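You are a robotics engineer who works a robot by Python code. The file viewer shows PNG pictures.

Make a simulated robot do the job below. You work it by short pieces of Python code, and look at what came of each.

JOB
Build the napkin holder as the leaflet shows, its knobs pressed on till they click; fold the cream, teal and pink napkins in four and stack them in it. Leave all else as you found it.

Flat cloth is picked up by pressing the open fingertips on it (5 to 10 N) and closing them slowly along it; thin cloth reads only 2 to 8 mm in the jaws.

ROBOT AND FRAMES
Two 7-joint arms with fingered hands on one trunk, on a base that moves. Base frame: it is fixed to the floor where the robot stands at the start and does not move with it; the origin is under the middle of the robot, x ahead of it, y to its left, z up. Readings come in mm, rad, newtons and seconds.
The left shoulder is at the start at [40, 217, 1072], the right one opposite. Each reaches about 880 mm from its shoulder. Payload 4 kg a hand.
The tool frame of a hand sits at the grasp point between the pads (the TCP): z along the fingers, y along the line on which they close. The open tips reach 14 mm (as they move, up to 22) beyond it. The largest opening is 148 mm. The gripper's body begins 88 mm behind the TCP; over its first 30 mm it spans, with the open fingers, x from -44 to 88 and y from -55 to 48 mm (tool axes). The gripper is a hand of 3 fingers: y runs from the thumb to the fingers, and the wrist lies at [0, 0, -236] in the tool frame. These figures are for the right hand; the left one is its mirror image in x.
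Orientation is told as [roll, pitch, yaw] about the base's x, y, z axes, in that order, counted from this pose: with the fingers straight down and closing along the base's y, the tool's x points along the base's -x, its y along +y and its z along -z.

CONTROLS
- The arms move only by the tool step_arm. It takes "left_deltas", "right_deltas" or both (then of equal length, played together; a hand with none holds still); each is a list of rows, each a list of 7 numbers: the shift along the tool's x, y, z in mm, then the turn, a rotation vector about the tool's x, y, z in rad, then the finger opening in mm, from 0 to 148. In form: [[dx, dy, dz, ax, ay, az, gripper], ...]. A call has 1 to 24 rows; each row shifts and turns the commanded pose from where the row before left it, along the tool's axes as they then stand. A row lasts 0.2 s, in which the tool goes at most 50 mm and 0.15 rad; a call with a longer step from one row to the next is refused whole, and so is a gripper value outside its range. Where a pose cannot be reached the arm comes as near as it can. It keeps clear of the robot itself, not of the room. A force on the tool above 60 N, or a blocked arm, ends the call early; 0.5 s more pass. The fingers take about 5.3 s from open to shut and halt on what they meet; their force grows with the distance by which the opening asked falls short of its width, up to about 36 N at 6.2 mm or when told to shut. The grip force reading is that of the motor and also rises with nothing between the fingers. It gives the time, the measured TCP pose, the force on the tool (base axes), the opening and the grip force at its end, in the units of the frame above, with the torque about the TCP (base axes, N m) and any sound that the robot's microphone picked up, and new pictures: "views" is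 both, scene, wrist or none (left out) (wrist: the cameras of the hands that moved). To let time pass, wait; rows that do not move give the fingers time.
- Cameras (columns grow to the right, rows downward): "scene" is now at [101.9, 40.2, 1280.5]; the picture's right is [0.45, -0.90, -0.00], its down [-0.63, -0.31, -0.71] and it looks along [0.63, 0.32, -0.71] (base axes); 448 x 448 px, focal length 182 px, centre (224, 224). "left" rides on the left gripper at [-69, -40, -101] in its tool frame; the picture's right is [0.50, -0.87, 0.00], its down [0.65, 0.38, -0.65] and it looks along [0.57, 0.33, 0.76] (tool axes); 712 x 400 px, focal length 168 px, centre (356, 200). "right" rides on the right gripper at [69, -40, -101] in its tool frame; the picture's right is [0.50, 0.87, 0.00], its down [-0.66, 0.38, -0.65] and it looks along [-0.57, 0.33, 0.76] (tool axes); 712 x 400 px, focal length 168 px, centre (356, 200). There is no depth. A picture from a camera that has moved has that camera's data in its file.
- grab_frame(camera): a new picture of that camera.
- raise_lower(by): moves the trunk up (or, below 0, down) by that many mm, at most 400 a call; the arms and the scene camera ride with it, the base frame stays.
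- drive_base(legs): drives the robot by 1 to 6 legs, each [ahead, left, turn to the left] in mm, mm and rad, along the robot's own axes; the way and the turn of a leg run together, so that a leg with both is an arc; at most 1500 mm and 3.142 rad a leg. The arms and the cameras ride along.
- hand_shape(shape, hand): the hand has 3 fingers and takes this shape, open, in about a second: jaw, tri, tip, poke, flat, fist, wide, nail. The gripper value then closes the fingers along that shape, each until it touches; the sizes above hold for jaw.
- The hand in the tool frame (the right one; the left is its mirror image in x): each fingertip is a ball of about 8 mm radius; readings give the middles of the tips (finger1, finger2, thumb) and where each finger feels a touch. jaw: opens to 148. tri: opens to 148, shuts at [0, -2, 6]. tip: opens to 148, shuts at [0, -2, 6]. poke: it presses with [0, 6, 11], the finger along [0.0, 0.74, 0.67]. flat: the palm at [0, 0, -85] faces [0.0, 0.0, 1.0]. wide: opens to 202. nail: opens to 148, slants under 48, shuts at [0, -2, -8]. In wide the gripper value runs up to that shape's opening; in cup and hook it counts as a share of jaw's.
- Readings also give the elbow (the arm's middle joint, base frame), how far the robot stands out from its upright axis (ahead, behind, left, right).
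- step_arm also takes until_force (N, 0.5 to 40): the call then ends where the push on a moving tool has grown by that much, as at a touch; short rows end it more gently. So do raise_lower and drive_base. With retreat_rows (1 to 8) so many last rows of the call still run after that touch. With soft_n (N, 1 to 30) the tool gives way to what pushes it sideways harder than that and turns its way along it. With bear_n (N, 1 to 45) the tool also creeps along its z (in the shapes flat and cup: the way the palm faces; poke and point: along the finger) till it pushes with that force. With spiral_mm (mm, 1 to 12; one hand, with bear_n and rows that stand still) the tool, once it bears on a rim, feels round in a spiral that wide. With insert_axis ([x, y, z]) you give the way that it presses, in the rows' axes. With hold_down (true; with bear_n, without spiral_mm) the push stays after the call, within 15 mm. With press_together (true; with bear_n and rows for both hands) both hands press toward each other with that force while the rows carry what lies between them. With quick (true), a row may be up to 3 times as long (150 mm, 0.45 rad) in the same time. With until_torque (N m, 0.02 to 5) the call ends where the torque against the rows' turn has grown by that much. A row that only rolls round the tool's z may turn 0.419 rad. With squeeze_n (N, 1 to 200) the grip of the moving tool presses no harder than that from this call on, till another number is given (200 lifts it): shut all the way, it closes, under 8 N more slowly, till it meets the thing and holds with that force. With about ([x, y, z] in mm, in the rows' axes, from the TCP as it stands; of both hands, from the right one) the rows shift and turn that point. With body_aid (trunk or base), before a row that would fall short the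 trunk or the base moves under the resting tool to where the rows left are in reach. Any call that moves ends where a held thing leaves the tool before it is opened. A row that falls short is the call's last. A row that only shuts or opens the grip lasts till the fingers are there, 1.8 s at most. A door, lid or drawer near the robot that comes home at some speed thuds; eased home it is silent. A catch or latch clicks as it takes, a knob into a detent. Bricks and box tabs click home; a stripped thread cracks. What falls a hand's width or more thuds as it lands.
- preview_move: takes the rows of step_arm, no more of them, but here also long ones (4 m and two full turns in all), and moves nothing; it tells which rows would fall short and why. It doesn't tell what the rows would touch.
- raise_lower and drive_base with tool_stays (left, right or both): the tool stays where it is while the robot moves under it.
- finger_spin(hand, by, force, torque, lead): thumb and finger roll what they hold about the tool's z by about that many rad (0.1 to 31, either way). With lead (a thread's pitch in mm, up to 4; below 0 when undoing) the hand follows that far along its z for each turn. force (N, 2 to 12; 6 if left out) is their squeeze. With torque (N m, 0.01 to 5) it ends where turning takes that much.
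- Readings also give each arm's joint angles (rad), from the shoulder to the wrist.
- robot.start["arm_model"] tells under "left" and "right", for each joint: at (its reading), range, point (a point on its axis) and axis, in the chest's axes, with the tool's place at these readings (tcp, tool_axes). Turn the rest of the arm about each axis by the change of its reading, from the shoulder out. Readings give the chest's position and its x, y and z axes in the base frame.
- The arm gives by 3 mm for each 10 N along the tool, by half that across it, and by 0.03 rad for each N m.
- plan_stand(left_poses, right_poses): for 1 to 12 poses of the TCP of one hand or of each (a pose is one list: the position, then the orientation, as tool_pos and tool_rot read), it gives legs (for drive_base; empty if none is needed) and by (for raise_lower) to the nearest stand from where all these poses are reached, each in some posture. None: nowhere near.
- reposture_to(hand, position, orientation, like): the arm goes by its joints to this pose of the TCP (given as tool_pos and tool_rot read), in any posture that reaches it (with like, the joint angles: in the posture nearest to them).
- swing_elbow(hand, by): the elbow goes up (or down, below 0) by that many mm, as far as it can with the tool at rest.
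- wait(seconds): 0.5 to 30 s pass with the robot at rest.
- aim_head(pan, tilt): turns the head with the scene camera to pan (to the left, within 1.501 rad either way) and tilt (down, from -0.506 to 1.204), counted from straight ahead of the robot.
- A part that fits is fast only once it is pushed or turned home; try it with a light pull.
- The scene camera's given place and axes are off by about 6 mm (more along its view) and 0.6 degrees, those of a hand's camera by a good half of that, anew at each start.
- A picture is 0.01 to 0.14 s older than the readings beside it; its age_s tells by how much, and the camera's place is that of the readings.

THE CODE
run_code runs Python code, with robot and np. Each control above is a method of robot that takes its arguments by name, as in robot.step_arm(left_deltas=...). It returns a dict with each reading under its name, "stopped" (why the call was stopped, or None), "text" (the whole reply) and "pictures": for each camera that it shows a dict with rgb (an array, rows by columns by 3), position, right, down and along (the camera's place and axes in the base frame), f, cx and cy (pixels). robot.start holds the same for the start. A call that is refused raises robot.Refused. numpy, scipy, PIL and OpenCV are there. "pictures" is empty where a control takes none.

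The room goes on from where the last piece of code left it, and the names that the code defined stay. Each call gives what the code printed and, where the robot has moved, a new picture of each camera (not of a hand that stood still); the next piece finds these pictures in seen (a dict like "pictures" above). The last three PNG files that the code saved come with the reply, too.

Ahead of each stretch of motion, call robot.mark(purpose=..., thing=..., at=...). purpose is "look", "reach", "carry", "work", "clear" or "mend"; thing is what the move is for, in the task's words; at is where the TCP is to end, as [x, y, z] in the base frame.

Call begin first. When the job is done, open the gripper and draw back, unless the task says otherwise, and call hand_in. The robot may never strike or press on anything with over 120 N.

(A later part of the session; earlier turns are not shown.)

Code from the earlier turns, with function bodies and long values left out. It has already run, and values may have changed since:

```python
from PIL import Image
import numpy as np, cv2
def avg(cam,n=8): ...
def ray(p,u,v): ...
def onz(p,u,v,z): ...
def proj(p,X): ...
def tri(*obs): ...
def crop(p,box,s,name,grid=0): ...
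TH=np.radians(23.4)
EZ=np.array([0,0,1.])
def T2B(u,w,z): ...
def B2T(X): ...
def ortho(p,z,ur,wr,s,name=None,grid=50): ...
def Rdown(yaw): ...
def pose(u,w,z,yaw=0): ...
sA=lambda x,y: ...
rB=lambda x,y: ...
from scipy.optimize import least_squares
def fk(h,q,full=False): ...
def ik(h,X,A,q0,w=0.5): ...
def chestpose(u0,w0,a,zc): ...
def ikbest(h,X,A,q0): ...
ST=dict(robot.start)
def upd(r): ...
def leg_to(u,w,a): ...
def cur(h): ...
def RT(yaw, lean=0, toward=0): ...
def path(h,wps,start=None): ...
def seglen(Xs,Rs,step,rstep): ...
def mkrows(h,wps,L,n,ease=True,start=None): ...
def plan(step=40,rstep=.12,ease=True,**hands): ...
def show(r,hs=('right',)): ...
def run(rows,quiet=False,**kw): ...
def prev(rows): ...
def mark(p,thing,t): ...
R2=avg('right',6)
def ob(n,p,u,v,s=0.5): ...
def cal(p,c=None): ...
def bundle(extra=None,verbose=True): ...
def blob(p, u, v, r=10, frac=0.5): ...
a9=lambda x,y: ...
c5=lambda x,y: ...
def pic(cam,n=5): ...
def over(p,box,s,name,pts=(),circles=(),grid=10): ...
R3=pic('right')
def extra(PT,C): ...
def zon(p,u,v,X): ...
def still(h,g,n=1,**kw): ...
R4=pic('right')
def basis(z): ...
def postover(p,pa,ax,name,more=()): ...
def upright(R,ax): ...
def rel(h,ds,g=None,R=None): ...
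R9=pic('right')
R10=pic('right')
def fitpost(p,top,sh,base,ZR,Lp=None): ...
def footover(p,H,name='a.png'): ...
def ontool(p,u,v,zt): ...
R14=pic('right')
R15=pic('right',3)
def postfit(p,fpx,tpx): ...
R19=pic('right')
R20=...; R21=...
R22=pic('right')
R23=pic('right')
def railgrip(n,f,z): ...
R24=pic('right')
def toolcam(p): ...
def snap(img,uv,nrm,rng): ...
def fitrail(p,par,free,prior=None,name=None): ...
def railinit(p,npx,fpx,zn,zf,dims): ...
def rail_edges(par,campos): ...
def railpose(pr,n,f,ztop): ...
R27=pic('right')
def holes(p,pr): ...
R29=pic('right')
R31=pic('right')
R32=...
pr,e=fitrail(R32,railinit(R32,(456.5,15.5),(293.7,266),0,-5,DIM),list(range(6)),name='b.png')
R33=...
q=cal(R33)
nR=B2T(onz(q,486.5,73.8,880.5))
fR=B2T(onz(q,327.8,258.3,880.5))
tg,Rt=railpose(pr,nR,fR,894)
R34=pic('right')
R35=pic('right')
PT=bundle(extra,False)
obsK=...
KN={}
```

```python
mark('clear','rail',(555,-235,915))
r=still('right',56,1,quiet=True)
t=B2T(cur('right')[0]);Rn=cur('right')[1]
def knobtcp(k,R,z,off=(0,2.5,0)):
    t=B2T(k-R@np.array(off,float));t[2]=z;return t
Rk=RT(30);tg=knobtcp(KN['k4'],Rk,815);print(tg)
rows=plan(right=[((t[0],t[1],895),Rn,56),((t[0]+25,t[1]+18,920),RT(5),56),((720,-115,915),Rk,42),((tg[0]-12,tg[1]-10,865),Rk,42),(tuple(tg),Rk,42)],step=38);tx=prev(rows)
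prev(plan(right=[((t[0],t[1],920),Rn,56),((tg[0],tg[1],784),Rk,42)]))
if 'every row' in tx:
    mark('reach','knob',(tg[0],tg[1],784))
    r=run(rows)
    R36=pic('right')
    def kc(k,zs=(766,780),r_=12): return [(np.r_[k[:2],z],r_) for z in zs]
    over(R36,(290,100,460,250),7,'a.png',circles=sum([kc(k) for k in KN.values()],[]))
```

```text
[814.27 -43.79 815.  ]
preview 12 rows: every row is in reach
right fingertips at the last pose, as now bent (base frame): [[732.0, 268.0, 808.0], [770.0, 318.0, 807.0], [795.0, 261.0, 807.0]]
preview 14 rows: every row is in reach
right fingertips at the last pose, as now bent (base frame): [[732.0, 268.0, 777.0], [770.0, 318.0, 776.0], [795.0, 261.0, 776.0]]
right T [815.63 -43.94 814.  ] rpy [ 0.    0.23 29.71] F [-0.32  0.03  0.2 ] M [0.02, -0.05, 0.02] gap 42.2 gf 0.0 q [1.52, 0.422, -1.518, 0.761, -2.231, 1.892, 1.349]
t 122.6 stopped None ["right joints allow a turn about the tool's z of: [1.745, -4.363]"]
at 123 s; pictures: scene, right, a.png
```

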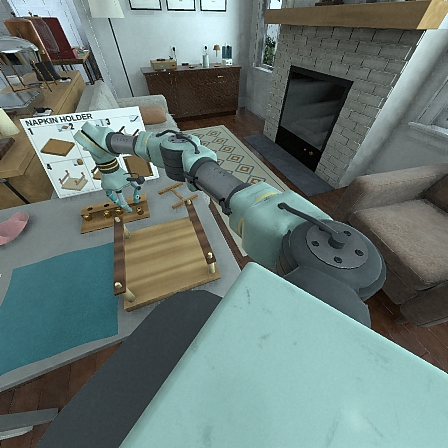

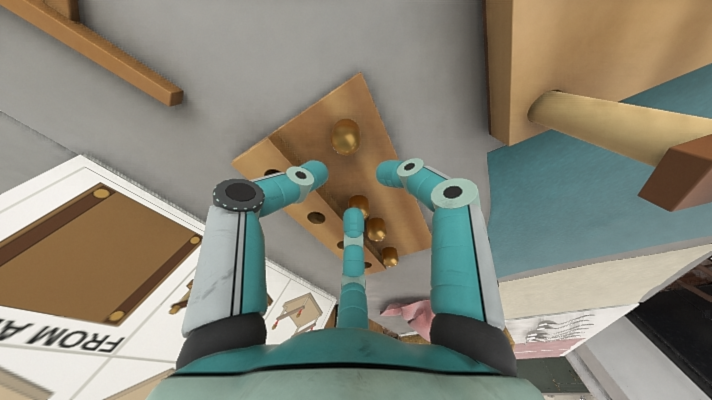

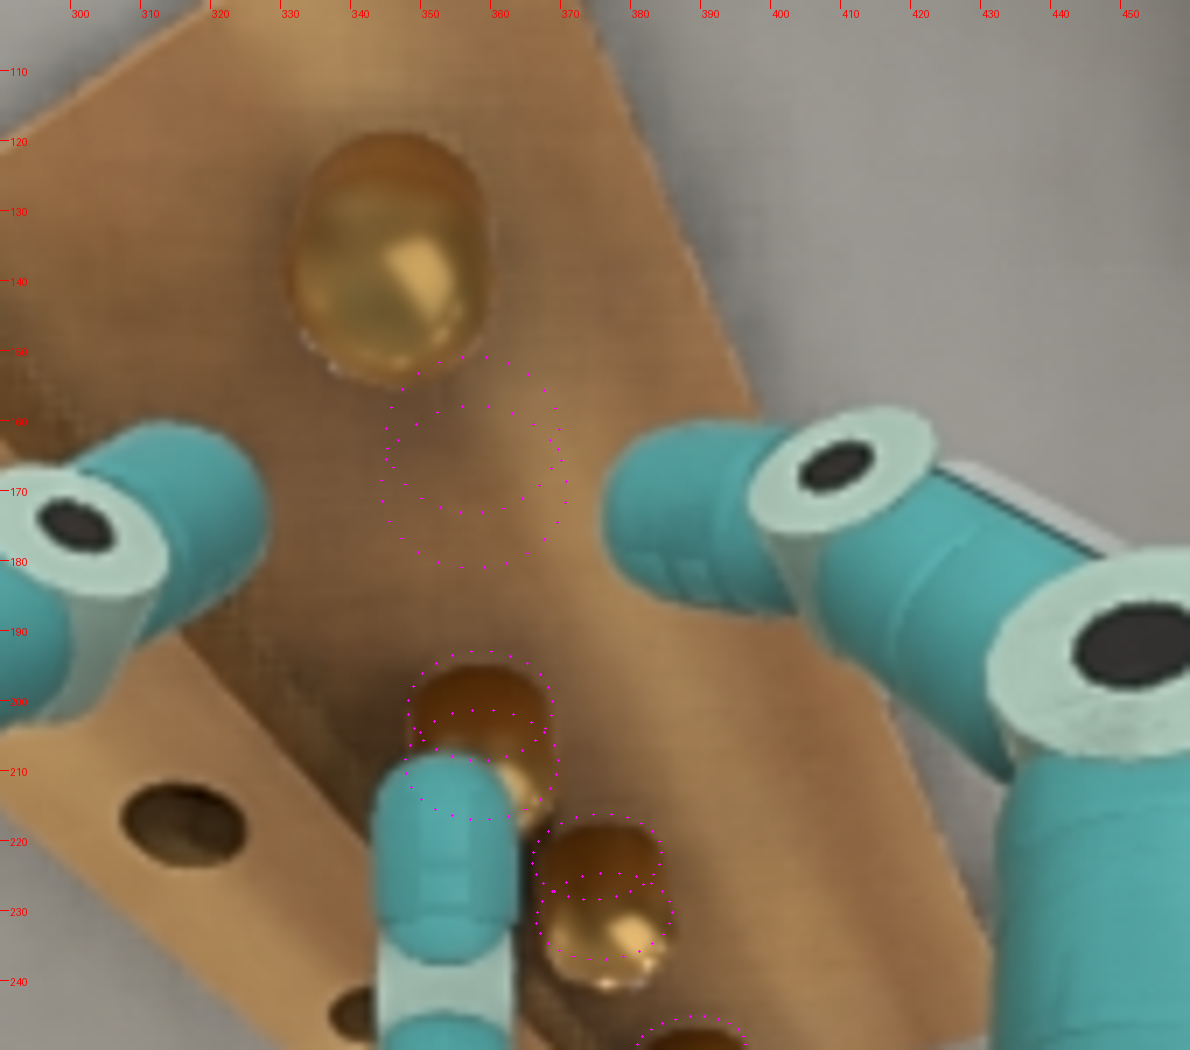

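```python
ims=[]
lst=[('R19',R19),('R21',R21),('R22',R22),('R23',R23),('R27',R27),('R29',R29),('R32',R32),('R33',R33),('R35',R35),('R36',R36)]
from PIL import ImageDraw
for nm,p in lst:
    im=Image.fromarray(ortho(cal(p),777,(760,900),(-110,140),1.6));d=ImageDraw.Draw(im);d.text((3,3),nm,fill=(255,0,0))
    for k in KN.values():
        t=B2T(k);x,y=(140-t[1])*1.6,(900-t[0])*1.6;d.ellipse([x-2,y-2,x+2,y+2],fill=(255,0,255))
    ims.append(np.array(im))
while len(ims)%3: ims.append(ims[0]*0)
Image.fromarray(np.vstack([np.hstack(ims[i:i+3]) for i in range(0,len(ims),3)])).save('a.png')
print(B2T(onz(cal(R36),345.3,136.8,777)))
```

```text
[807.04 -71.8  777.  ]
at 123 s; pictures: a.png
```

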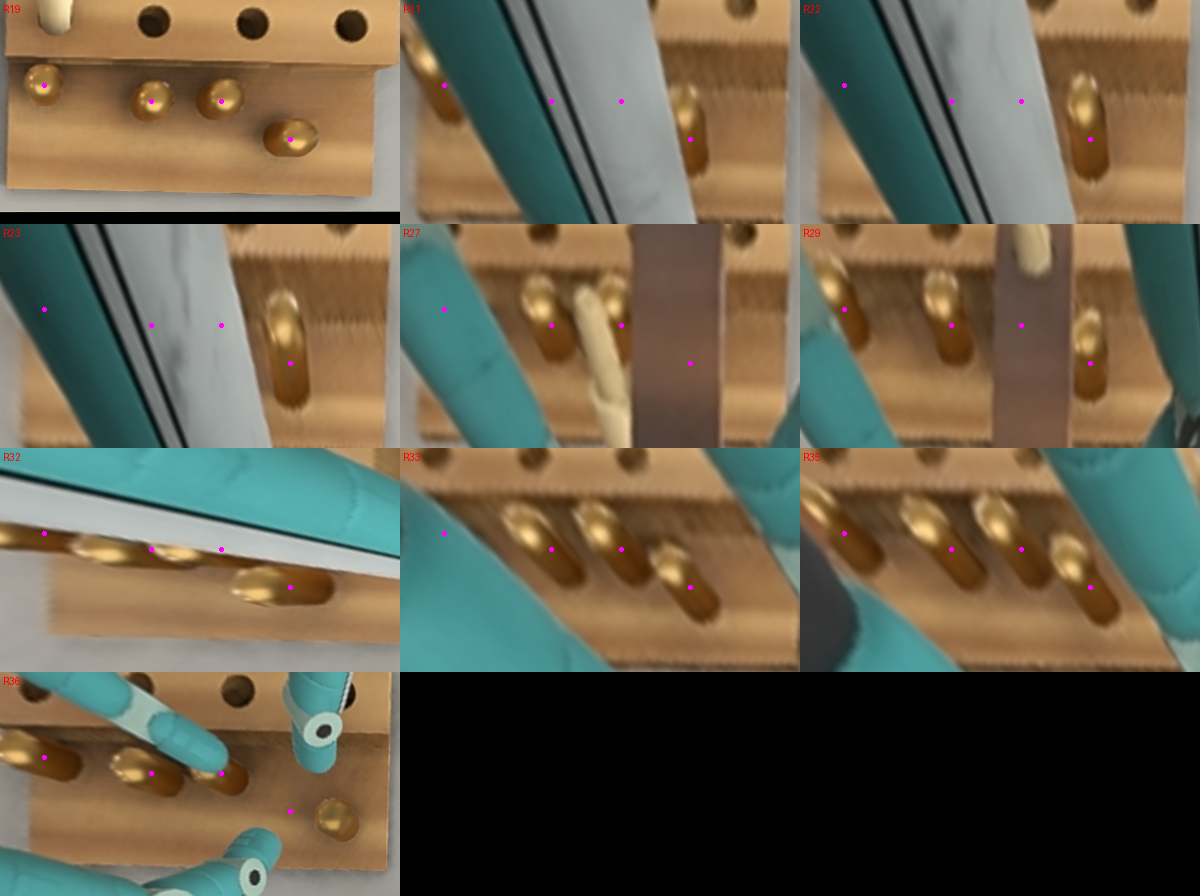

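```python
def knob_sil(q,base,axis,rk,hc,hd,n=40):
    B=basis(axis/np.linalg.norm(axis));a=np.linspace(0,2*np.pi,48,endpoint=False);P=[]
    for r_,h in [(rk,0),(rk,hc)]+[(rk*np.cos(b),hc+hd*np.sin(b)) for b in np.linspace(0.15,1.5,10)]:
        P.append(base+np.stack([r_*np.cos(a),r_*np.sin(a),h+0*a],1)@B.T)
    uv=proj(q,np.concatenate(P));an=np.linspace(0,2*np.pi,n,endpoint=False);N=np.stack([np.cos(an),np.sin(an)],1)
    d=uv@N.T;k=d.argmax(0);return uv[k],N,d.max(0)
def fitknobs(items,x0,dims,freedims=True):
    # items: list of (pic, index)
    x=np.r_[np.ravel(x0),dims];K=len(x0)
    for rng in (3,2,1.5,1.5):
        M=[]
        for p,i in items:
            uv,N,d=knob_sil(cal(p),np.r_[x[2*i:2*i+2],x[-4]],EZ,*x[-3:]);m,w=snap(p['rgb'],uv,N,rng);M.append(((m*N).sum(1),w))
        def f(y):
            return np.r_[np.concatenate([(knob_sil(cal(p),np.r_[y[2*i:2*i+2],y[-4]],EZ,*y[-3:])[2]-m)*w/.4 for (p,i),(m,w) in zip(items,M)]),(y[-4:]-dims)/(3 if freedims else .01)]
        x=least_squares(f,x,loss='soft_l1').x
    return x
k4n=onz(cal(R36),345.3,136.8,777)
x=fitknobs([(R36,0),(R19,1),(R15,1),(R10,1),(R4,1),(R2,1),(R32,1),(R15,2),(R4,2),(R2,2),(R15,3),(R4,3),(R2,3),(R36,3),(R15,4),(R10,4),(R2,4)],[k4n[:2]]+[KN[k][:2] for k in('k4','k3','k2','k1')],np.array([766,12,14,11.]))
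KD=x[-4:];print(KD,[B2T(np.r_[x[2*i:2*i+2],0]) for i in range(5)])
for i,k in enumerate(('k4','old','k3','k2','k1')): KN[k]=np.r_[x[2*i:2*i+2],KD[0]]
def silover(p,box,s,name,sils,q=None):
    crop(p,box,s,name,10);I=Image.open(name);d=ImageDraw.Draw(I)
    for uv in sils:
        for x_,y_ in (uv-box[:2])*s: d.ellipse([x_-1.5,y_-1.5,x_+1.5,y_+1.5],fill=(255,0,255))
    I.save(name)
silover(R36,(310,100,410,260),7,'a.png',[knob_sil(cal(R36),KN[k],EZ,*KD[1:])[0] for k in('k4','k3','k2','k1')])
```

```text
[767.5   11.75  13.23  11.96] [array([807.15, -70.92,   0.  ]), array([813.45, -41.54,   0.  ]), array([837.58,   2.02,   0.  ]), array([836.31,  45.08,   0.  ]), array([846.75, 112.3 ,   0.  ])]
at 123 s; pictures: a.png
```

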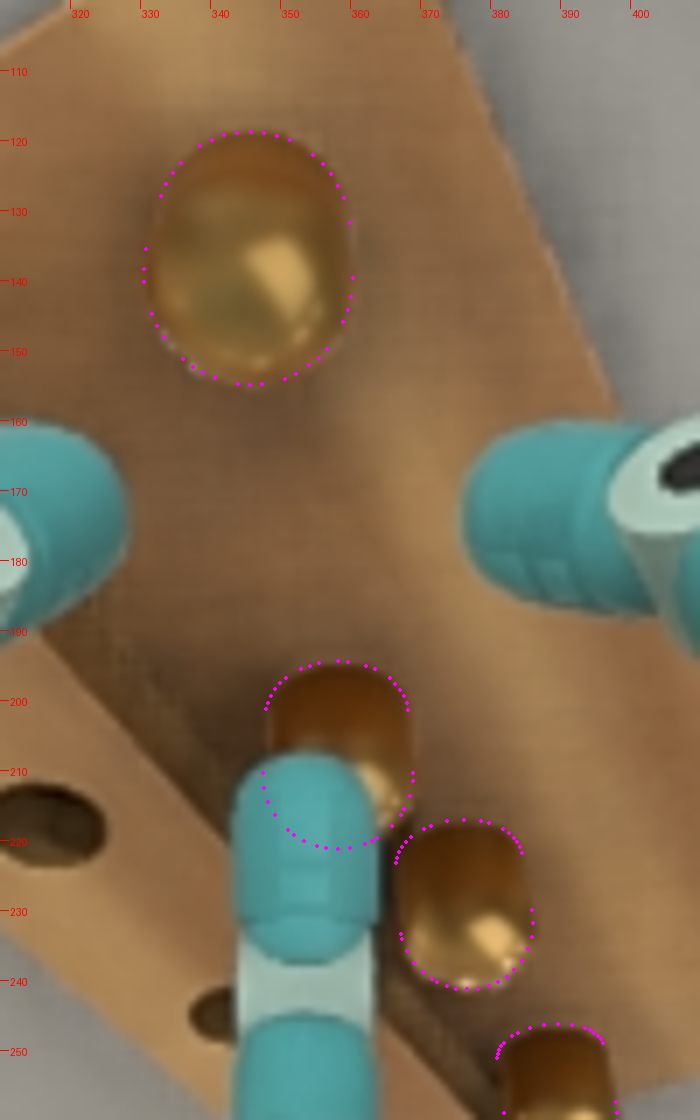

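```python
tg=knobtcp(KN['k4'],Rk,783.5);print(tg)
mark('reach','knob',tg)
r=run(plan(right=[((tg[0],tg[1],808),Rk,40)],step=14),quiet=True)
R37=pic('right',3)
x=fitknobs([(R37,0)],[KN['k4'][:2]],KD,False);print(B2T(np.r_[x[:2],0]))
if np.linalg.norm(x[:2]-KN['k4'][:2])<2.5:
    tg=knobtcp(np.r_[x[:2],0],Rk,783.5)
    r=run(plan(right=[(tuple(tg),Rk,40)],step=6),until_force=5)
    if not r['stopped']:
        r=still('right',0,1);print(ST['right_fingertips'])
R38=pic('right')
silover(R38,(310,150,410,240),10,'a.png',[knob_sil(cal(R38),np.r_[x[:2],KD[0]],EZ,*KD[1:])[0]])
```

```text
[808.4  -73.08 783.5 ]
[807.09 -71.48   0.  ]
right T [807.88 -73.93 783.9 ] rpy [ 0.17 -0.11 30.23] F [-0.39 -0.16 -0.5 ] M [0.06, -0.04, 0.02] gap 39.7 gf 0.0 q [1.456, 0.541, -1.497, 0.951, -2.238, 1.836, 1.436]
t 125.8 stopped None ["right joints allow a turn about the tool's z of: [1.745, -4.538]"]
right T [807.58 -73.36 783.3 ] rpy [ 0.17 -0.23 30.23] F [-0.04 -0.09 -0.2 ] M [0.01, 0.01, 0.01] gap 19.8 gf 36.2 q [1.454, 0.541, -1.497, 0.951, -2.238, 1.834, 1.438]
t 127.5 stopped None ['left_mean force: [1.1, -0.98, 0.31]', 'right_mean force: [-0.04, -0.02, -0.23]', 'right_touch: [[11.4, 6.4, 4.3], [-9.9, 7.0, 3.3], [1.1, -8.5, 3.3]]', "right joints allow a turn about the tool's z of: [1.745, -4.538]"]
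[[15.0, 8.9, 4.9], [-14.8, 7.9, 5.2], [0.1, -13.3, 3.5]]
at 128 s; pictures: scene, right, a.png
```

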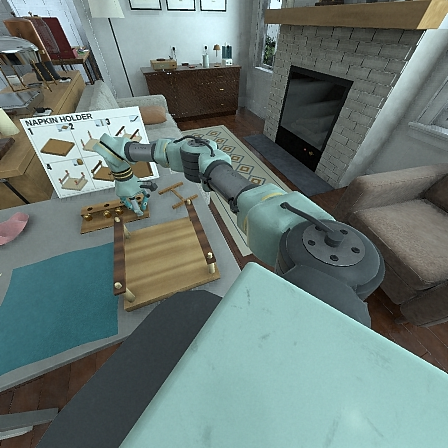

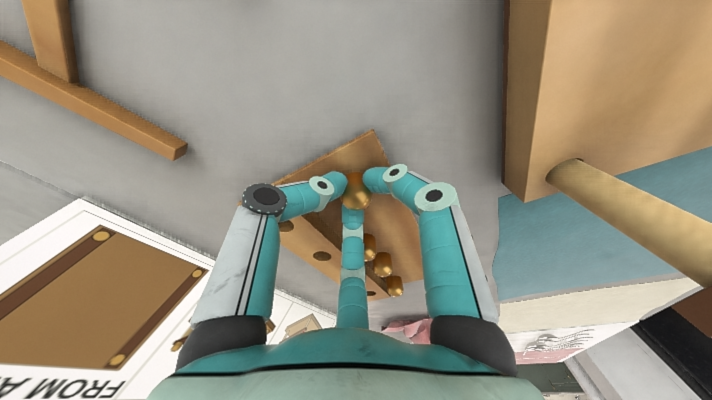

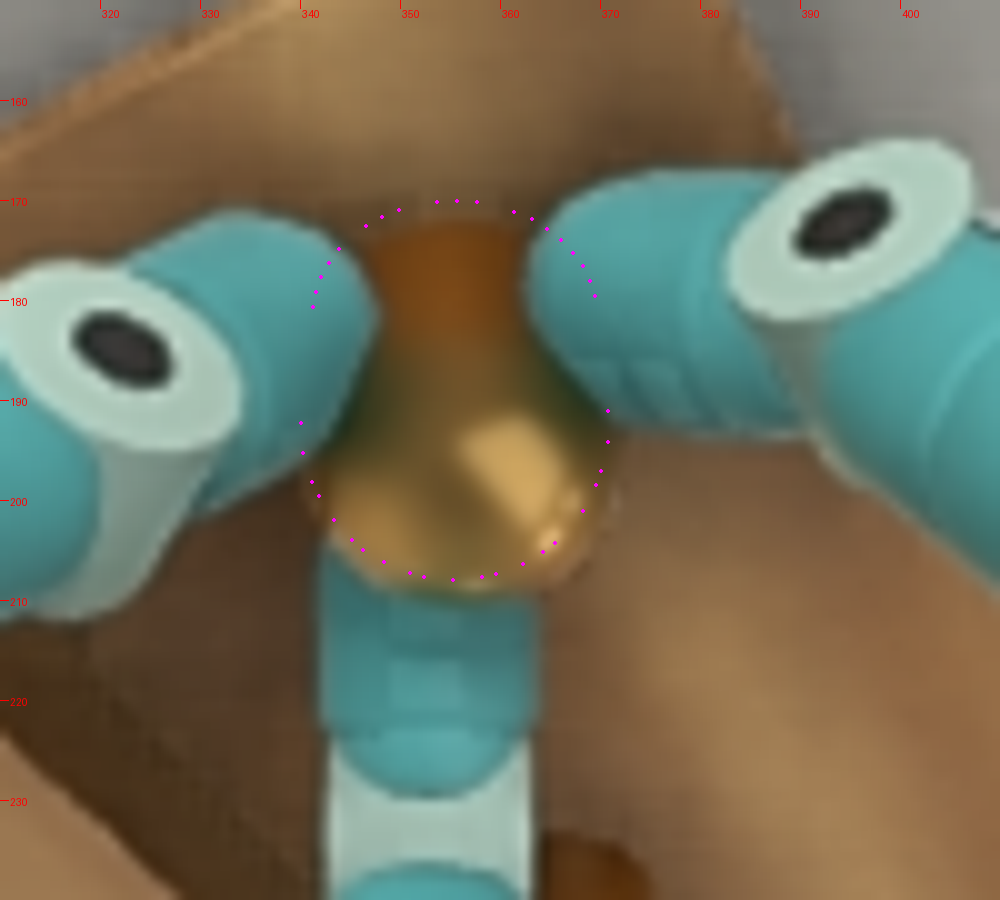

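```python
kb=np.array([0,2.7,13.5])
t=B2T(cur('right')[0])
tg=B2T(T2B(460.7,-21,880.5+22)-Rk@kb);print(tg)
mark('carry','knob',(tg[0],tg[1],883))
r=run(plan(right=[((t[0]-2,t[1],830),Rk),((t[0]-35,t[1],905),Rk),((680,-55,935),Rk),((tg[0]+35,tg[1],928),Rk),(tuple(tg),Rk)],step=38))
R39=pic('right');X,R=R39['tool']
def pinover(p,pin,name='a.png',s=10):
    X,R=p['tool'];q=cal(p);a=np.linspace(0,2*np.pi,20,endpoint=False)
    c=lambda z,r_:proj(q,T2B(pin[0],pin[1],z)+r_*np.stack([np.cos(a),np.sin(a),0*a],1))
    silover(p,(315,140,395,220),s,name,[knob_sil(q,X+R@kb,-R[:,2],*KD[1:])[0],c(880.5,3.5),c(868.5,5.6)])
pinover(R39,(460.7,-21),s=12)
```

```text
[462.05 -23.34 916.  ]
right T [462.2  -21.43 917.1 ] rpy [-0.   -0.11 29.71] F [ 0.95 -0.08 -0.7 ] M [-0.03, 0.16, 0.0] gap 19.8 gf 36.1 q [1.56, 0.41, -1.267, 2.138, -2.269, 2.309, 2.515]
t 130.5 stopped None ['right_touch: [[12.0, 7.3, 4.3], [-9.4, 7.7, 3.6], [1.2, -9.2, 3.0]]', "right joints allow a turn about the tool's z of: [0.873, -5.76]"]
at 130 s; pictures: scene, right, a.png
```

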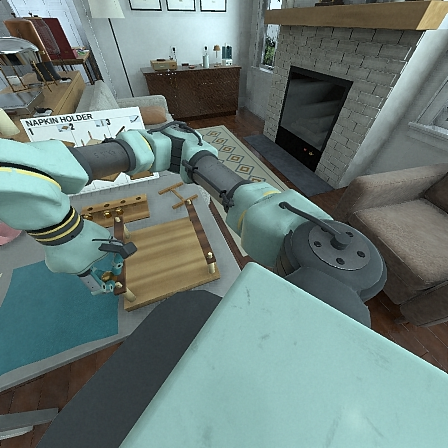

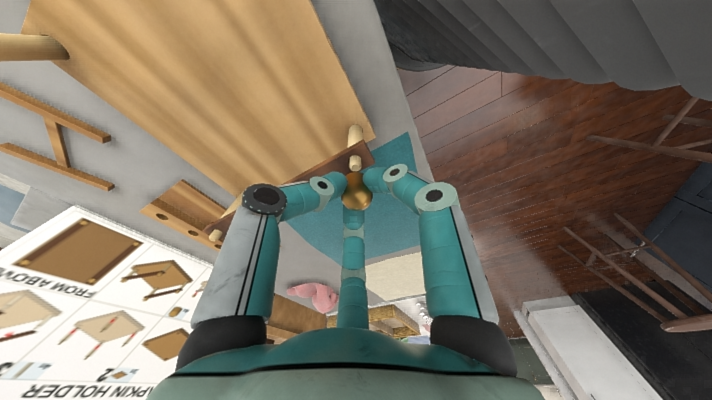

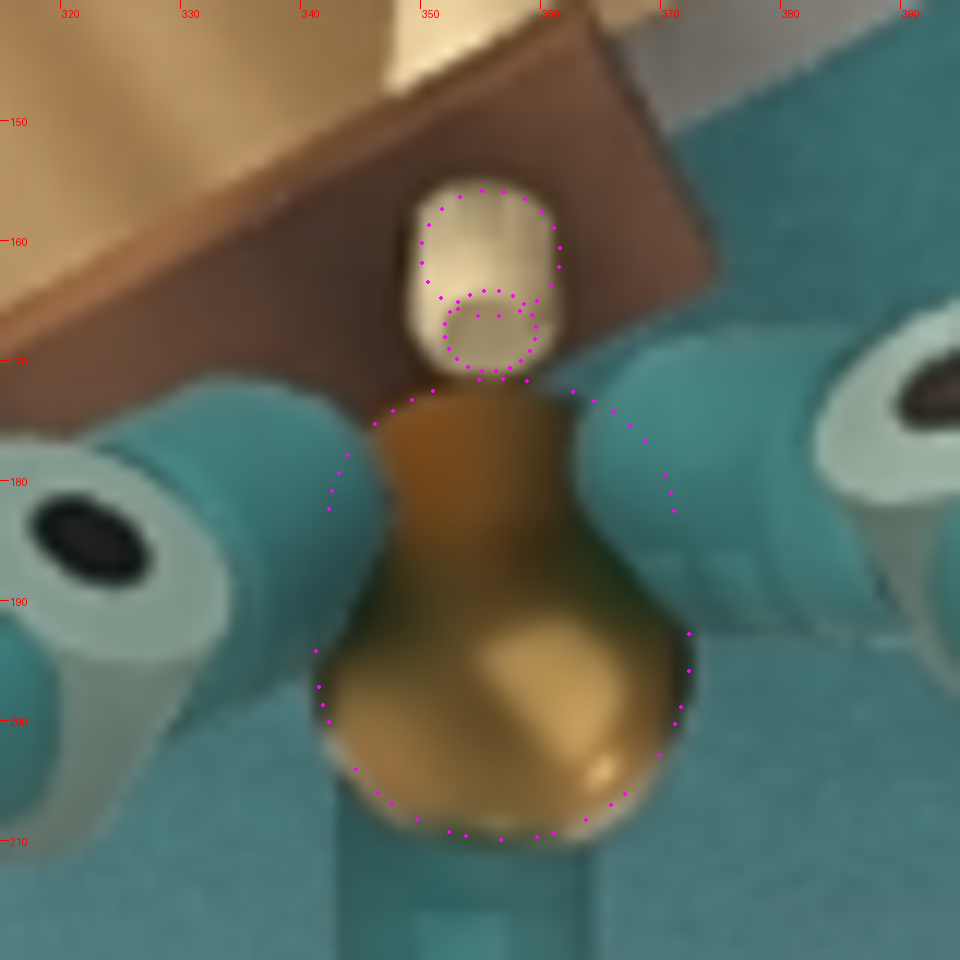

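```python
pin=B2T(onz(cal(R39),355.6,167.7,880.5));print(pin)
tg=B2T(T2B(pin[0],pin[1],883.5)-Rk@kb)
mark('work','knob',(tg[0],tg[1],882))
r=run(plan(right=[((tg[0],tg[1],903),Rk),(tuple(tg),Rk)],step=8),quiet=True)
X,R=cur('right');d=pin-B2T(X+R@kb);print(d)
r=run(rel('right',[(d[0],d[1],-1.5)]+[(0,0,-2.5)]*9),until_force=6)
X,R=cur('right');print('knob base',B2T(X+R@kb))
R40=pic('right');pinover(R40,pin,s=12)
```

```text
[460.92 -21.07 880.5 ]
[ 0.45  0.22 -3.6 ]
right T [462.82 -22.78 884.  ] rpy [ 0.    0.   29.83] F [-0.34 -0.29  1.4 ] M [0.03, 0.01, 0.01] gap 19.8 gf 35.7 q [1.494, 0.422, -1.307, 2.161, -2.321, 2.264, 2.534]
t 133.9 stopped stopped in row 9 (right hand): the force on the tool changed by as much as was asked; the commanded pose now lies on the row's line, as far along as the tool got ['right_touch: [[11.6, 7.0, 3.5], [-9.9, 8.1, 3.5], [1.0, -7.9, 2.5]]', "right joints allow a turn about the tool's z of: [0.873, -5.76]", "stopped in row 9 (right hand): the force on the tool changed by as much as was asked; the commanded pose now lies on the row's line, as far along as the tool got"]
knob base [461.47 -20.44 870.5 ]
at 134 s; pictures: scene, right, a.png
```

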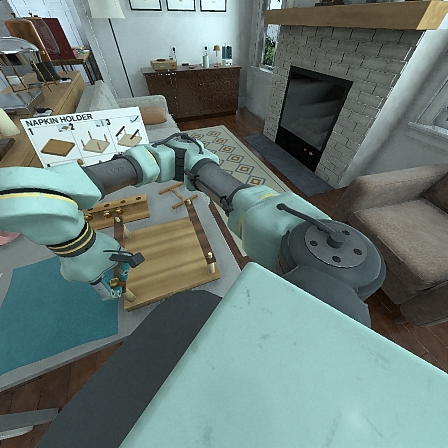

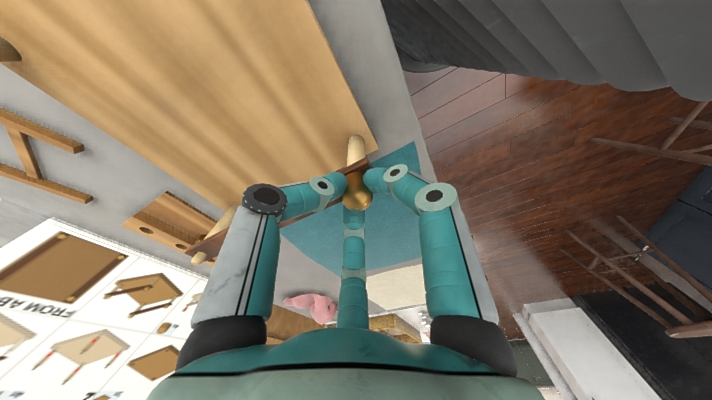

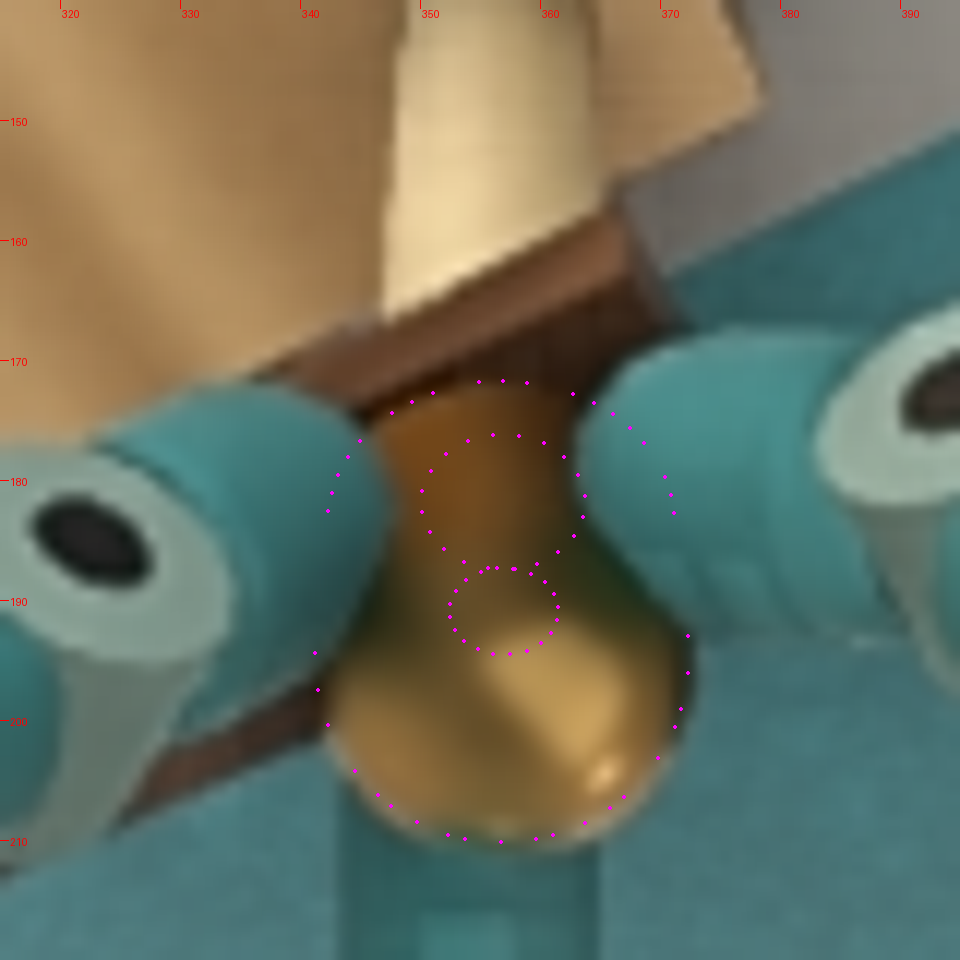

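```python
r=run(rel('right',[(0,0,-1.5)]*12),until_force=32)
print(r['text'])
X,R=cur('right');print('knob base',B2T(X+R@kb))
R41=pic('right');pinover(R41,pin,s=12)
```

```text
right T [462.75 -22.43 881.8 ] rpy [ 0.52  0.29 30.17] F [-1.2  -0.25  2.5 ] M [-0.04, 0.17, 0.0] gap 21.1 gf 36.2 q [1.485, 0.428, -1.304, 2.161, -2.318, 2.253, 2.525]
t 137.1 stopped stopped in row 12 (right hand): the force on the tool changed by as much as was asked; the commanded pose now lies on the row's line, as far along as the tool got ['right_touch: [[11.5, 7.4, 4.0], [-9.7, 5.7, 3.8], [0.9, -9.2, 2.8]]', "right joints allow a turn about the tool's z of: [0.873, -5.76]", 'heard: snap', "stopped in row 12 (right hand): the force on the tool changed by as much as was asked; the commanded pose now lies on the row's line, as far along as the tool got"]
clock: 137.1
left_tool_pos: [-210.8, 370.0, 1004.3]
left_tool_rot: [-0.002, 0.0, 0.974]
left_contact_force: [1.6, -0.3, 0.7]
left_moment: [0.04, 0.27, -0.01]
left_finger_gap: 147.8
left_finger_force: 0.0
left_shape: jaw
left_fingertips: [[-71.6, 41.5, 5.7], [70.8, 40.9, 6.1], [-0.7, -81.9, 5.9]]
left_joint angles: [1.831, 0.379, 1.136, 1.922, -1.108, -2.253, -0.009]
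left_elbow: [56.0, 397.0, 1171.0]
right_tool_pos: [433.6, 163.2, 881.8]
right_tool_rot: [0.009, 0.005, 0.935]
right_contact_force: [-1.0, -0.7, 2.5]
right_moment: [-0.04, 0.17, 0.0]
right_finger_gap: 21.1
right_finger_force: 36.2
right_shape: jaw
right_fingertips: [[15.0, 8.9, 4.9], [-14.5, 7.0, 3.6], [-0.1, -12.5, 3.1]]
right_touch: [[11.5, 7.4, 4.0], [-9.7, 5.7, 3.8], [0.9, -9.2, 2.8]]
right_joint angles: [1.485, 0.428, -1.304, 2.161, -2.318, 2.253, 2.525]
right_elbow: [666.0, 17.0, 1053.0]
right joints allow a turn about the tool's z of: [0.873, -5.76]
trunk travel left (down, up): [-244.0, 261.0]
robot x, y, heading: [163.9, -106.7, 0.972]
stands out: [460.0, 280.0, 640.0, 410.0]
chest position: [168.6, -104.0, 1073.7]
chest axes: [[0.563, 0.8264, -0.0039], [-0.8264, 0.563, -0.0014], [0.0011, 0.004, 1.0]]
head pan, tilt: [-0.949, 0.848]
heard: snap
stopped in row 12 (right hand): the force on the tool changed by as much as was asked; the commanded pose now lies on the row's line, as far along as the tool got
knob base [461.28 -20.02 868.33]
at 137 s; pictures: scene, a.png
```

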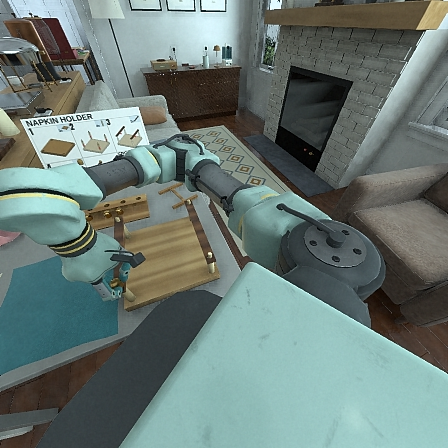

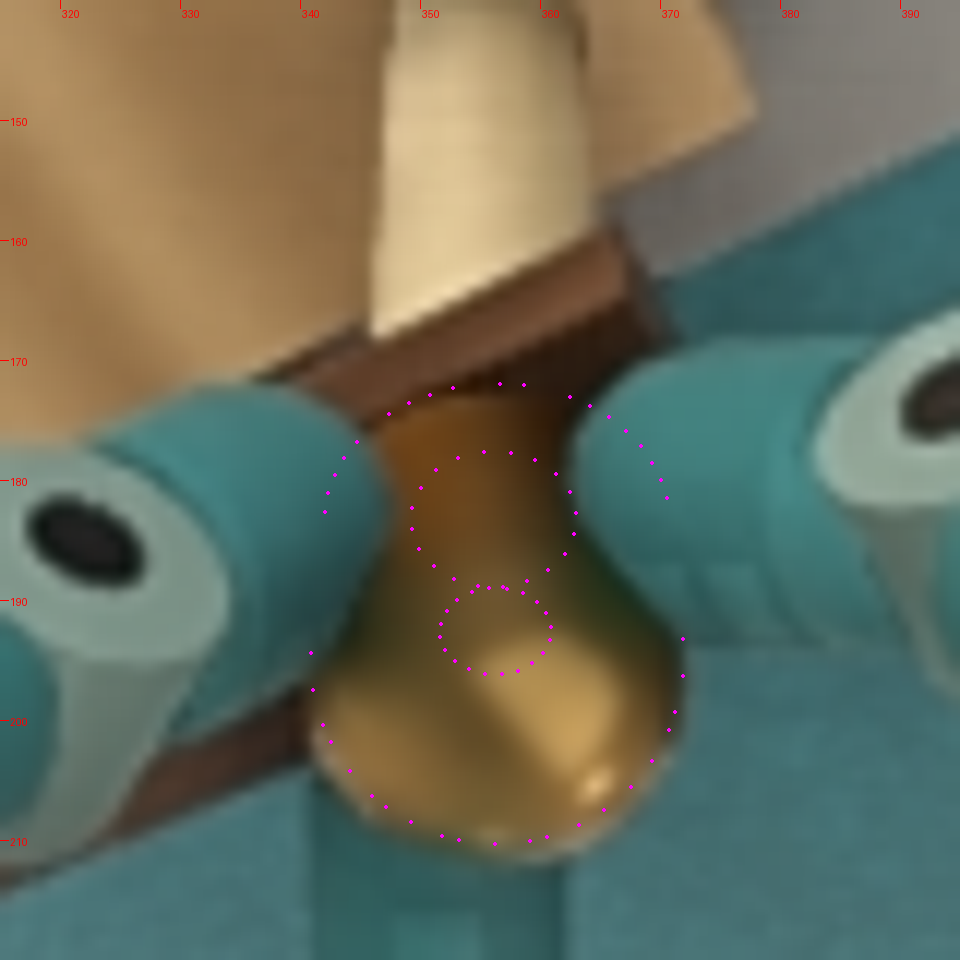

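```python
r=run(rel('right',[(0,0,2.5)]*2),until_force=5)
R42=pic('right')
a=R41['rgb'][120:215,325:390];b=R42['rgb'][120:215,325:390]
Image.fromarray(np.hstack([a,b]).astype(np.uint8)).resize((130*9,95*9),Image.BICUBIC).save('a.png')
```

```text
right T [461.81 -23.11 884.8 ] rpy [ 0.52  0.17 30.17] F [-1.06 -0.19 -2.  ] M [0.04, 0.07, 0.0] gap 20.8 gf 36.1 q [1.491, 0.426, -1.3, 2.164, -2.314, 2.258, 2.529]
t 138.0 stopped None ['right_touch: [[11.0, 7.1, 3.9], [-10.4, 5.7, 4.4], [0.8, -9.1, 2.4]]', "right joints allow a turn about the tool's z of: [0.873, -5.76]"]
at 138 s; pictures: scene, right, a.png
```

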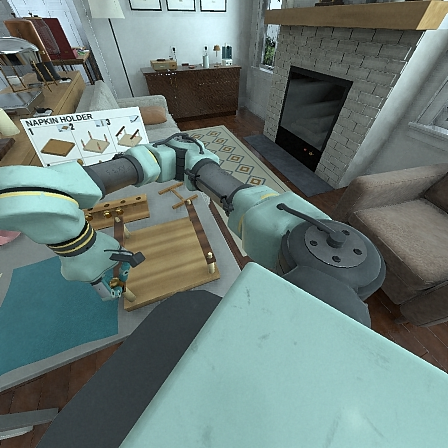

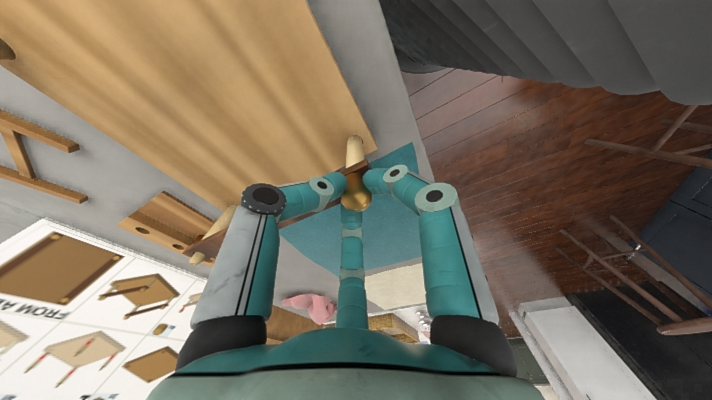

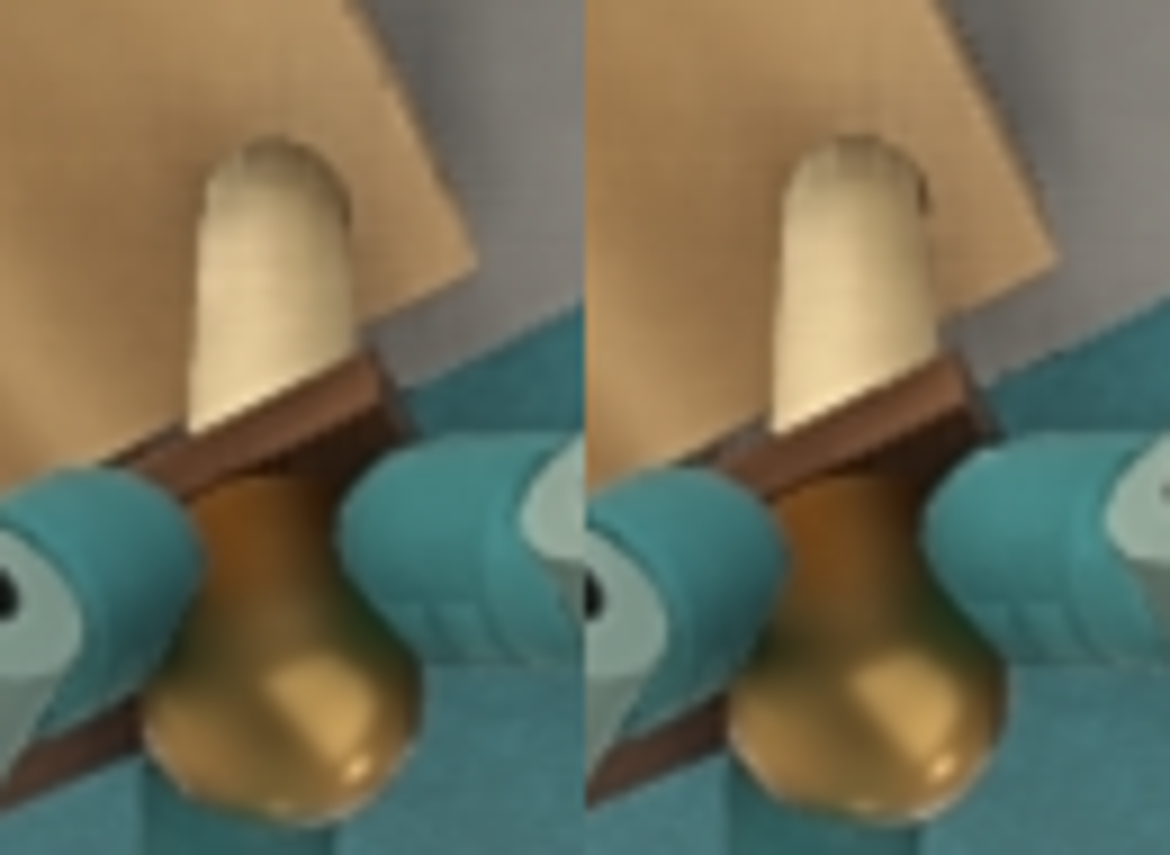

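```python
r=run(rel('right',[(0.3,0.3,-2)]*4),until_force=8)
mark('clear','knob',(462,-23,925))
r=still('right',40,1,quiet=True)
t=B2T(cur('right')[0])
mark('reach','knob',(836,0,784))
r=run(plan(right=[((t[0],t[1],912),Rk,40),((t[0]+25,t[1],932),Rk,40),((690,-15,932),Rk,36),((775,-5,905),Rk,36)],step=38))
r=upd(robot.drive_base(legs=[leg_to(112,225,32.2)],tool_stays='right'));show(r)
x,y,h=ST['robot x, y, heading'];print(B2T([x,y,0]),np.degrees(h-TH))
R43=pic('right')
silover(R43,(300,100,460,260),6,'a.png',[knob_sil(cal(R43),KN[k],EZ,*KD[1:])[0] for k in('k3','k2','k1')])
```

```text
right T [462.53 -21.68 882.  ] rpy [ 0.52  0.4  30.23] F [-1.15 -1.14  0.3 ] M [0.07, 0.12, 0.02] gap 20.8 gf 36.0 q [1.485, 0.426, -1.304, 2.155, -2.316, 2.253, 2.525]
t 139.6 stopped stopped in row 4 (right hand): the force on the tool changed by as much as was asked; the commanded pose now lies on the row's line, as far along as the tool got ['right_touch: [[11.1, 6.5, 4.5], [-10.3, 6.0, 4.4], [0.9, -9.5, 3.1]]', "right joints allow a turn about the tool's z of: [0.873, -5.76]", "stopped in row 4 (right hand): the force on the tool changed by as much as was asked; the commanded pose now lies on the row's line, as far along as the tool got"]
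right T [775.36  -5.81 904.3 ] rpy [ 0.17  0.4  29.77] F [ 0.16  0.37 -0.1 ] M [-0.06, -0.02, 0.01] gap 36.5 gf 0.0 q [1.684, 0.393, -1.569, 0.892, -2.204, 2.056, 1.424]
t 143.5 stopped None ["right joints allow a turn about the tool's z of: [1.745, -4.363]"]
right T [774.92  -5.07 904.  ] rpy [ 0.23  0.11 29.71] F [-0.13 -0.05 -0.1 ] M [0.03, -0.01, 0.0] gap 36.5 gf 0.1 q [1.805, 1.318, -1.656, 1.482, -2.251, 2.124, 1.051]
t 151.6 stopped None []
[113.89 219.63   0.  ] 32.23420190720293
at 152 s; pictures: scene, right, left, a.png
```

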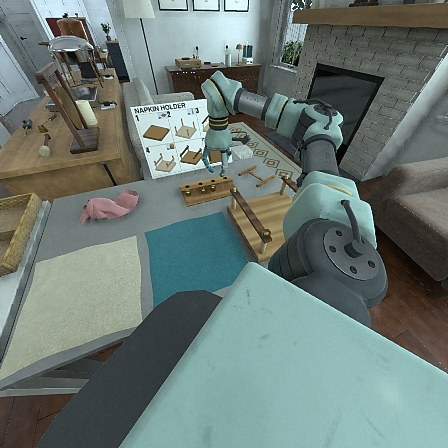

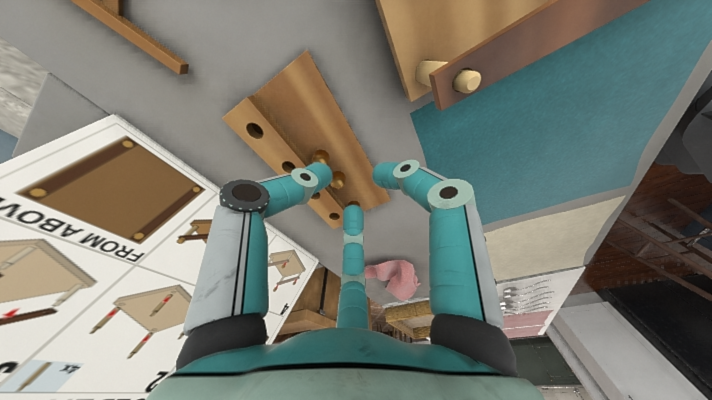

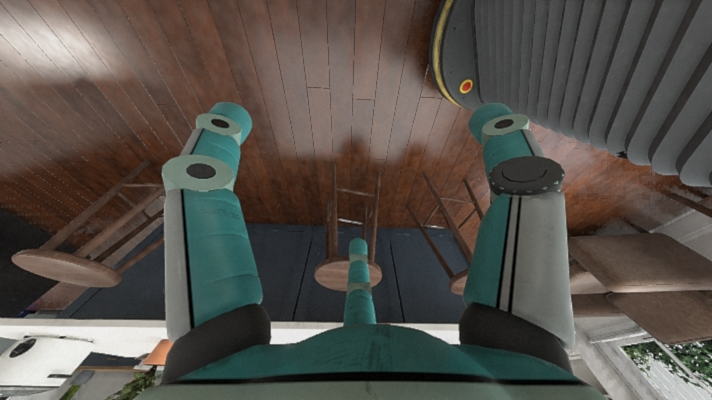

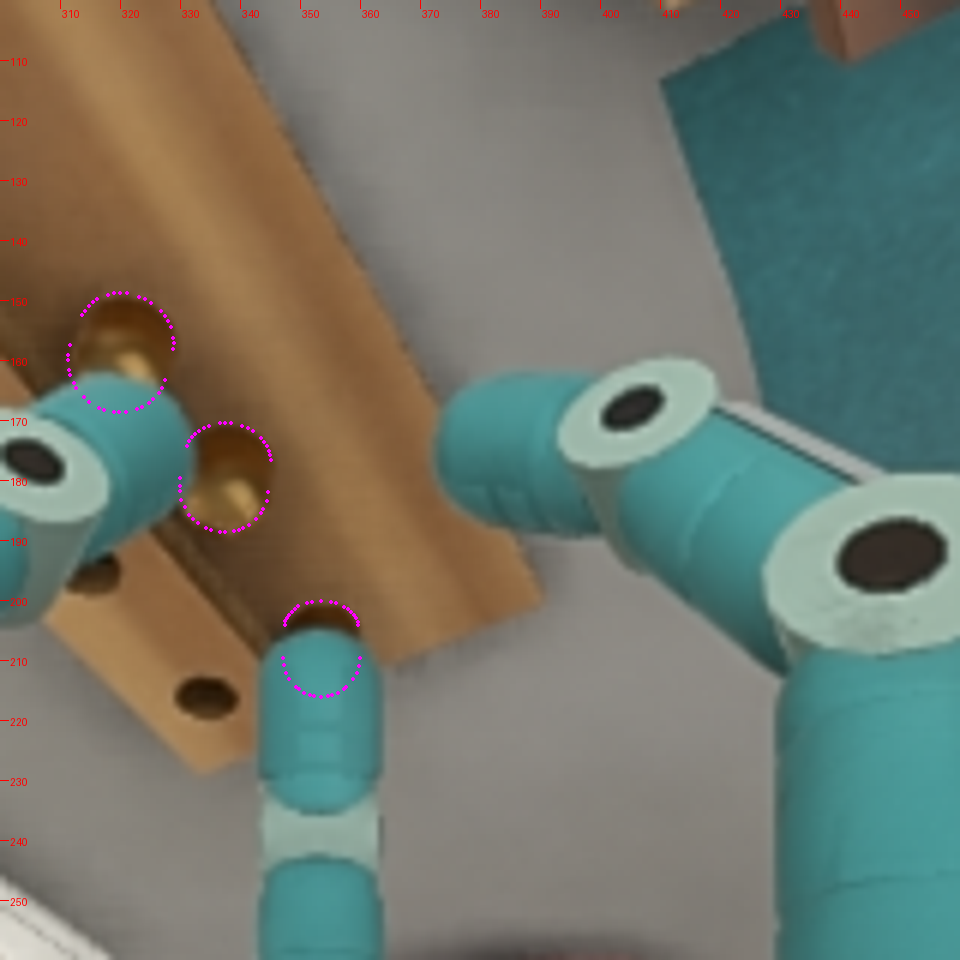

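```python
def hoverknob(k,via,off=(-2.5,-1)):
    c=B2T(KN[k]);tg=(c[0]+off[0],c[1]+off[1],812)
    mark('reach','knob',(tg[0],tg[1],783.5))
    r=run(plan(right=via+[((tg[0]-6,tg[1],845),Rk,33),(tg,Rk,33)],step=34))
    p=pic('right',4)
    x=fitknobs([(p,0)],[KN[k][:2]],KD,False);print('knob at',B2T(np.r_[x[:2],0]),'was',c)
    silover(p,(310,130,410,230),8,'a.png',[knob_sil(cal(p),np.r_[x[:2],KD[0]],EZ,*KD[1:])[0]])
    return np.r_[x[:2],KD[0]],p
k,R44=hoverknob('k3',[])
```

```text
right T [834.63   1.23 812.1 ] rpy [ 0.23  0.11 29.71] F [ 0.   0.  -0.4] M [0.02, 0.0, 0.02] gap 32.0 gf 0.0 q [1.539, 1.169, -1.607, 1.159, -2.122, 1.817, 1.037]
t 153.7 stopped None ["right joints allow a turn about the tool's z of: [2.094, -4.014]"]
knob at [837.57   2.65   0.  ] was [837.58   2.02 767.5 ]
at 154 s; pictures: scene, right, a.png
```

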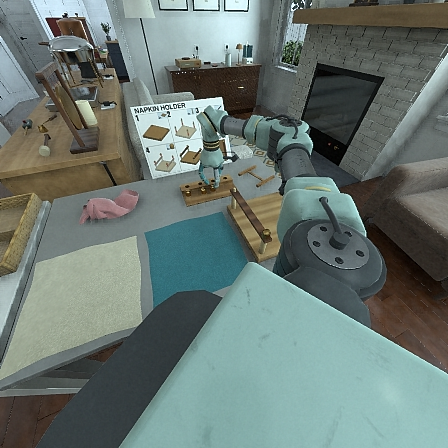

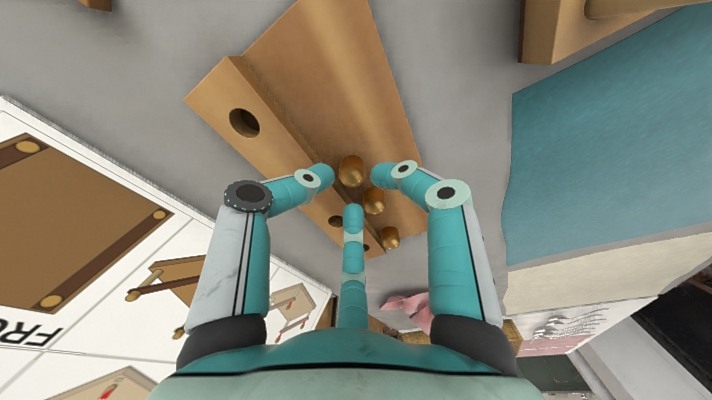

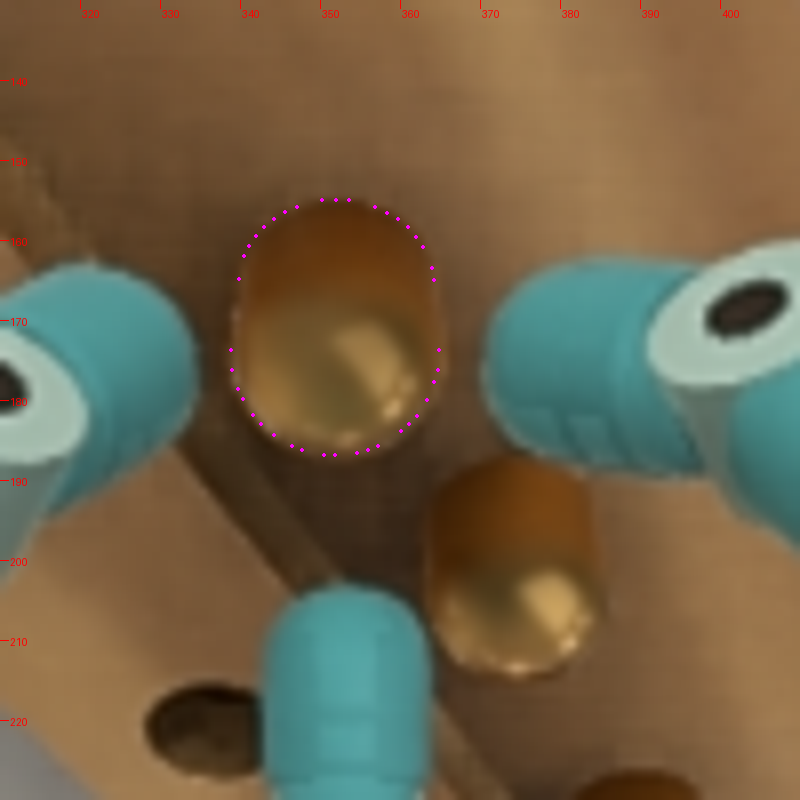

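```python
def fitheld(p):
    q=toolcam(p);T=np.array(ST['right_fingertips'])
    c=least_squares(lambda x:np.linalg.norm(T[:,:2]-x[:2],axis=1)-x[2],[0,2,16]).x
    return c
def gripknob(k,off=(-2.5,-1),z=783.5):
    c=B2T(k);r=run(plan(right=[((c[0]+off[0],c[1]+off[1],z),Rk,33)],step=6),until_force=4)
    if r['stopped'] and ST['right_tool_pos'][2]>z+2: return None
    r=still('right',0,1);print(ST['right_fingertips'])
    p=pic('right');print(fitheld(p));X,R=p['tool']
    silover(p,(315,150,395,230),11,'a.png',[knob_sil(cal(p),X+R@kb,-R[:,2],*KD[1:])[0]])
    return p
R45=gripknob(k)
```

```text
right T [835.83   2.24 783.3 ] rpy [-0.11 -0.11 30.17] F [ 0.25 -0.43 -0.3 ] M [0.06, 0.06, 0.02] gap 32.0 gf 0.1 q [1.466, 1.159, -1.59, 1.15, -2.096, 1.733, 1.066]
t 155.4 stopped None ["right joints allow a turn about the tool's z of: [1.92, -4.014]"]
right T [835.79   2.14 783.2 ] rpy [-0.11 -0.11 30.17] F [ 0.16 -0.39  0.  ] M [0.06, 0.05, 0.02] gap 19.5 gf 25.3 q [1.464, 1.159, -1.59, 1.15, -2.096, 1.733, 1.068]
t 156.8 stopped None ['left_mean force: [0.2, -0.66, 1.53]', 'right_mean force: [0.33, -0.17, 0.05]', 'right_touch: [[11.3, 5.7, 4.0], [-10.2, 6.4, 4.0], [0.1, -11.6, 3.9]]', "right joints allow a turn about the tool's z of: [1.92, -4.014]"]
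[[14.0, 8.9, 4.9], [-13.3, 9.0, 5.6], [-0.3, -15.6, 5.6]]
[ 0.32  0.46 16.07]
at 157 s; pictures: scene, right, a.png
```

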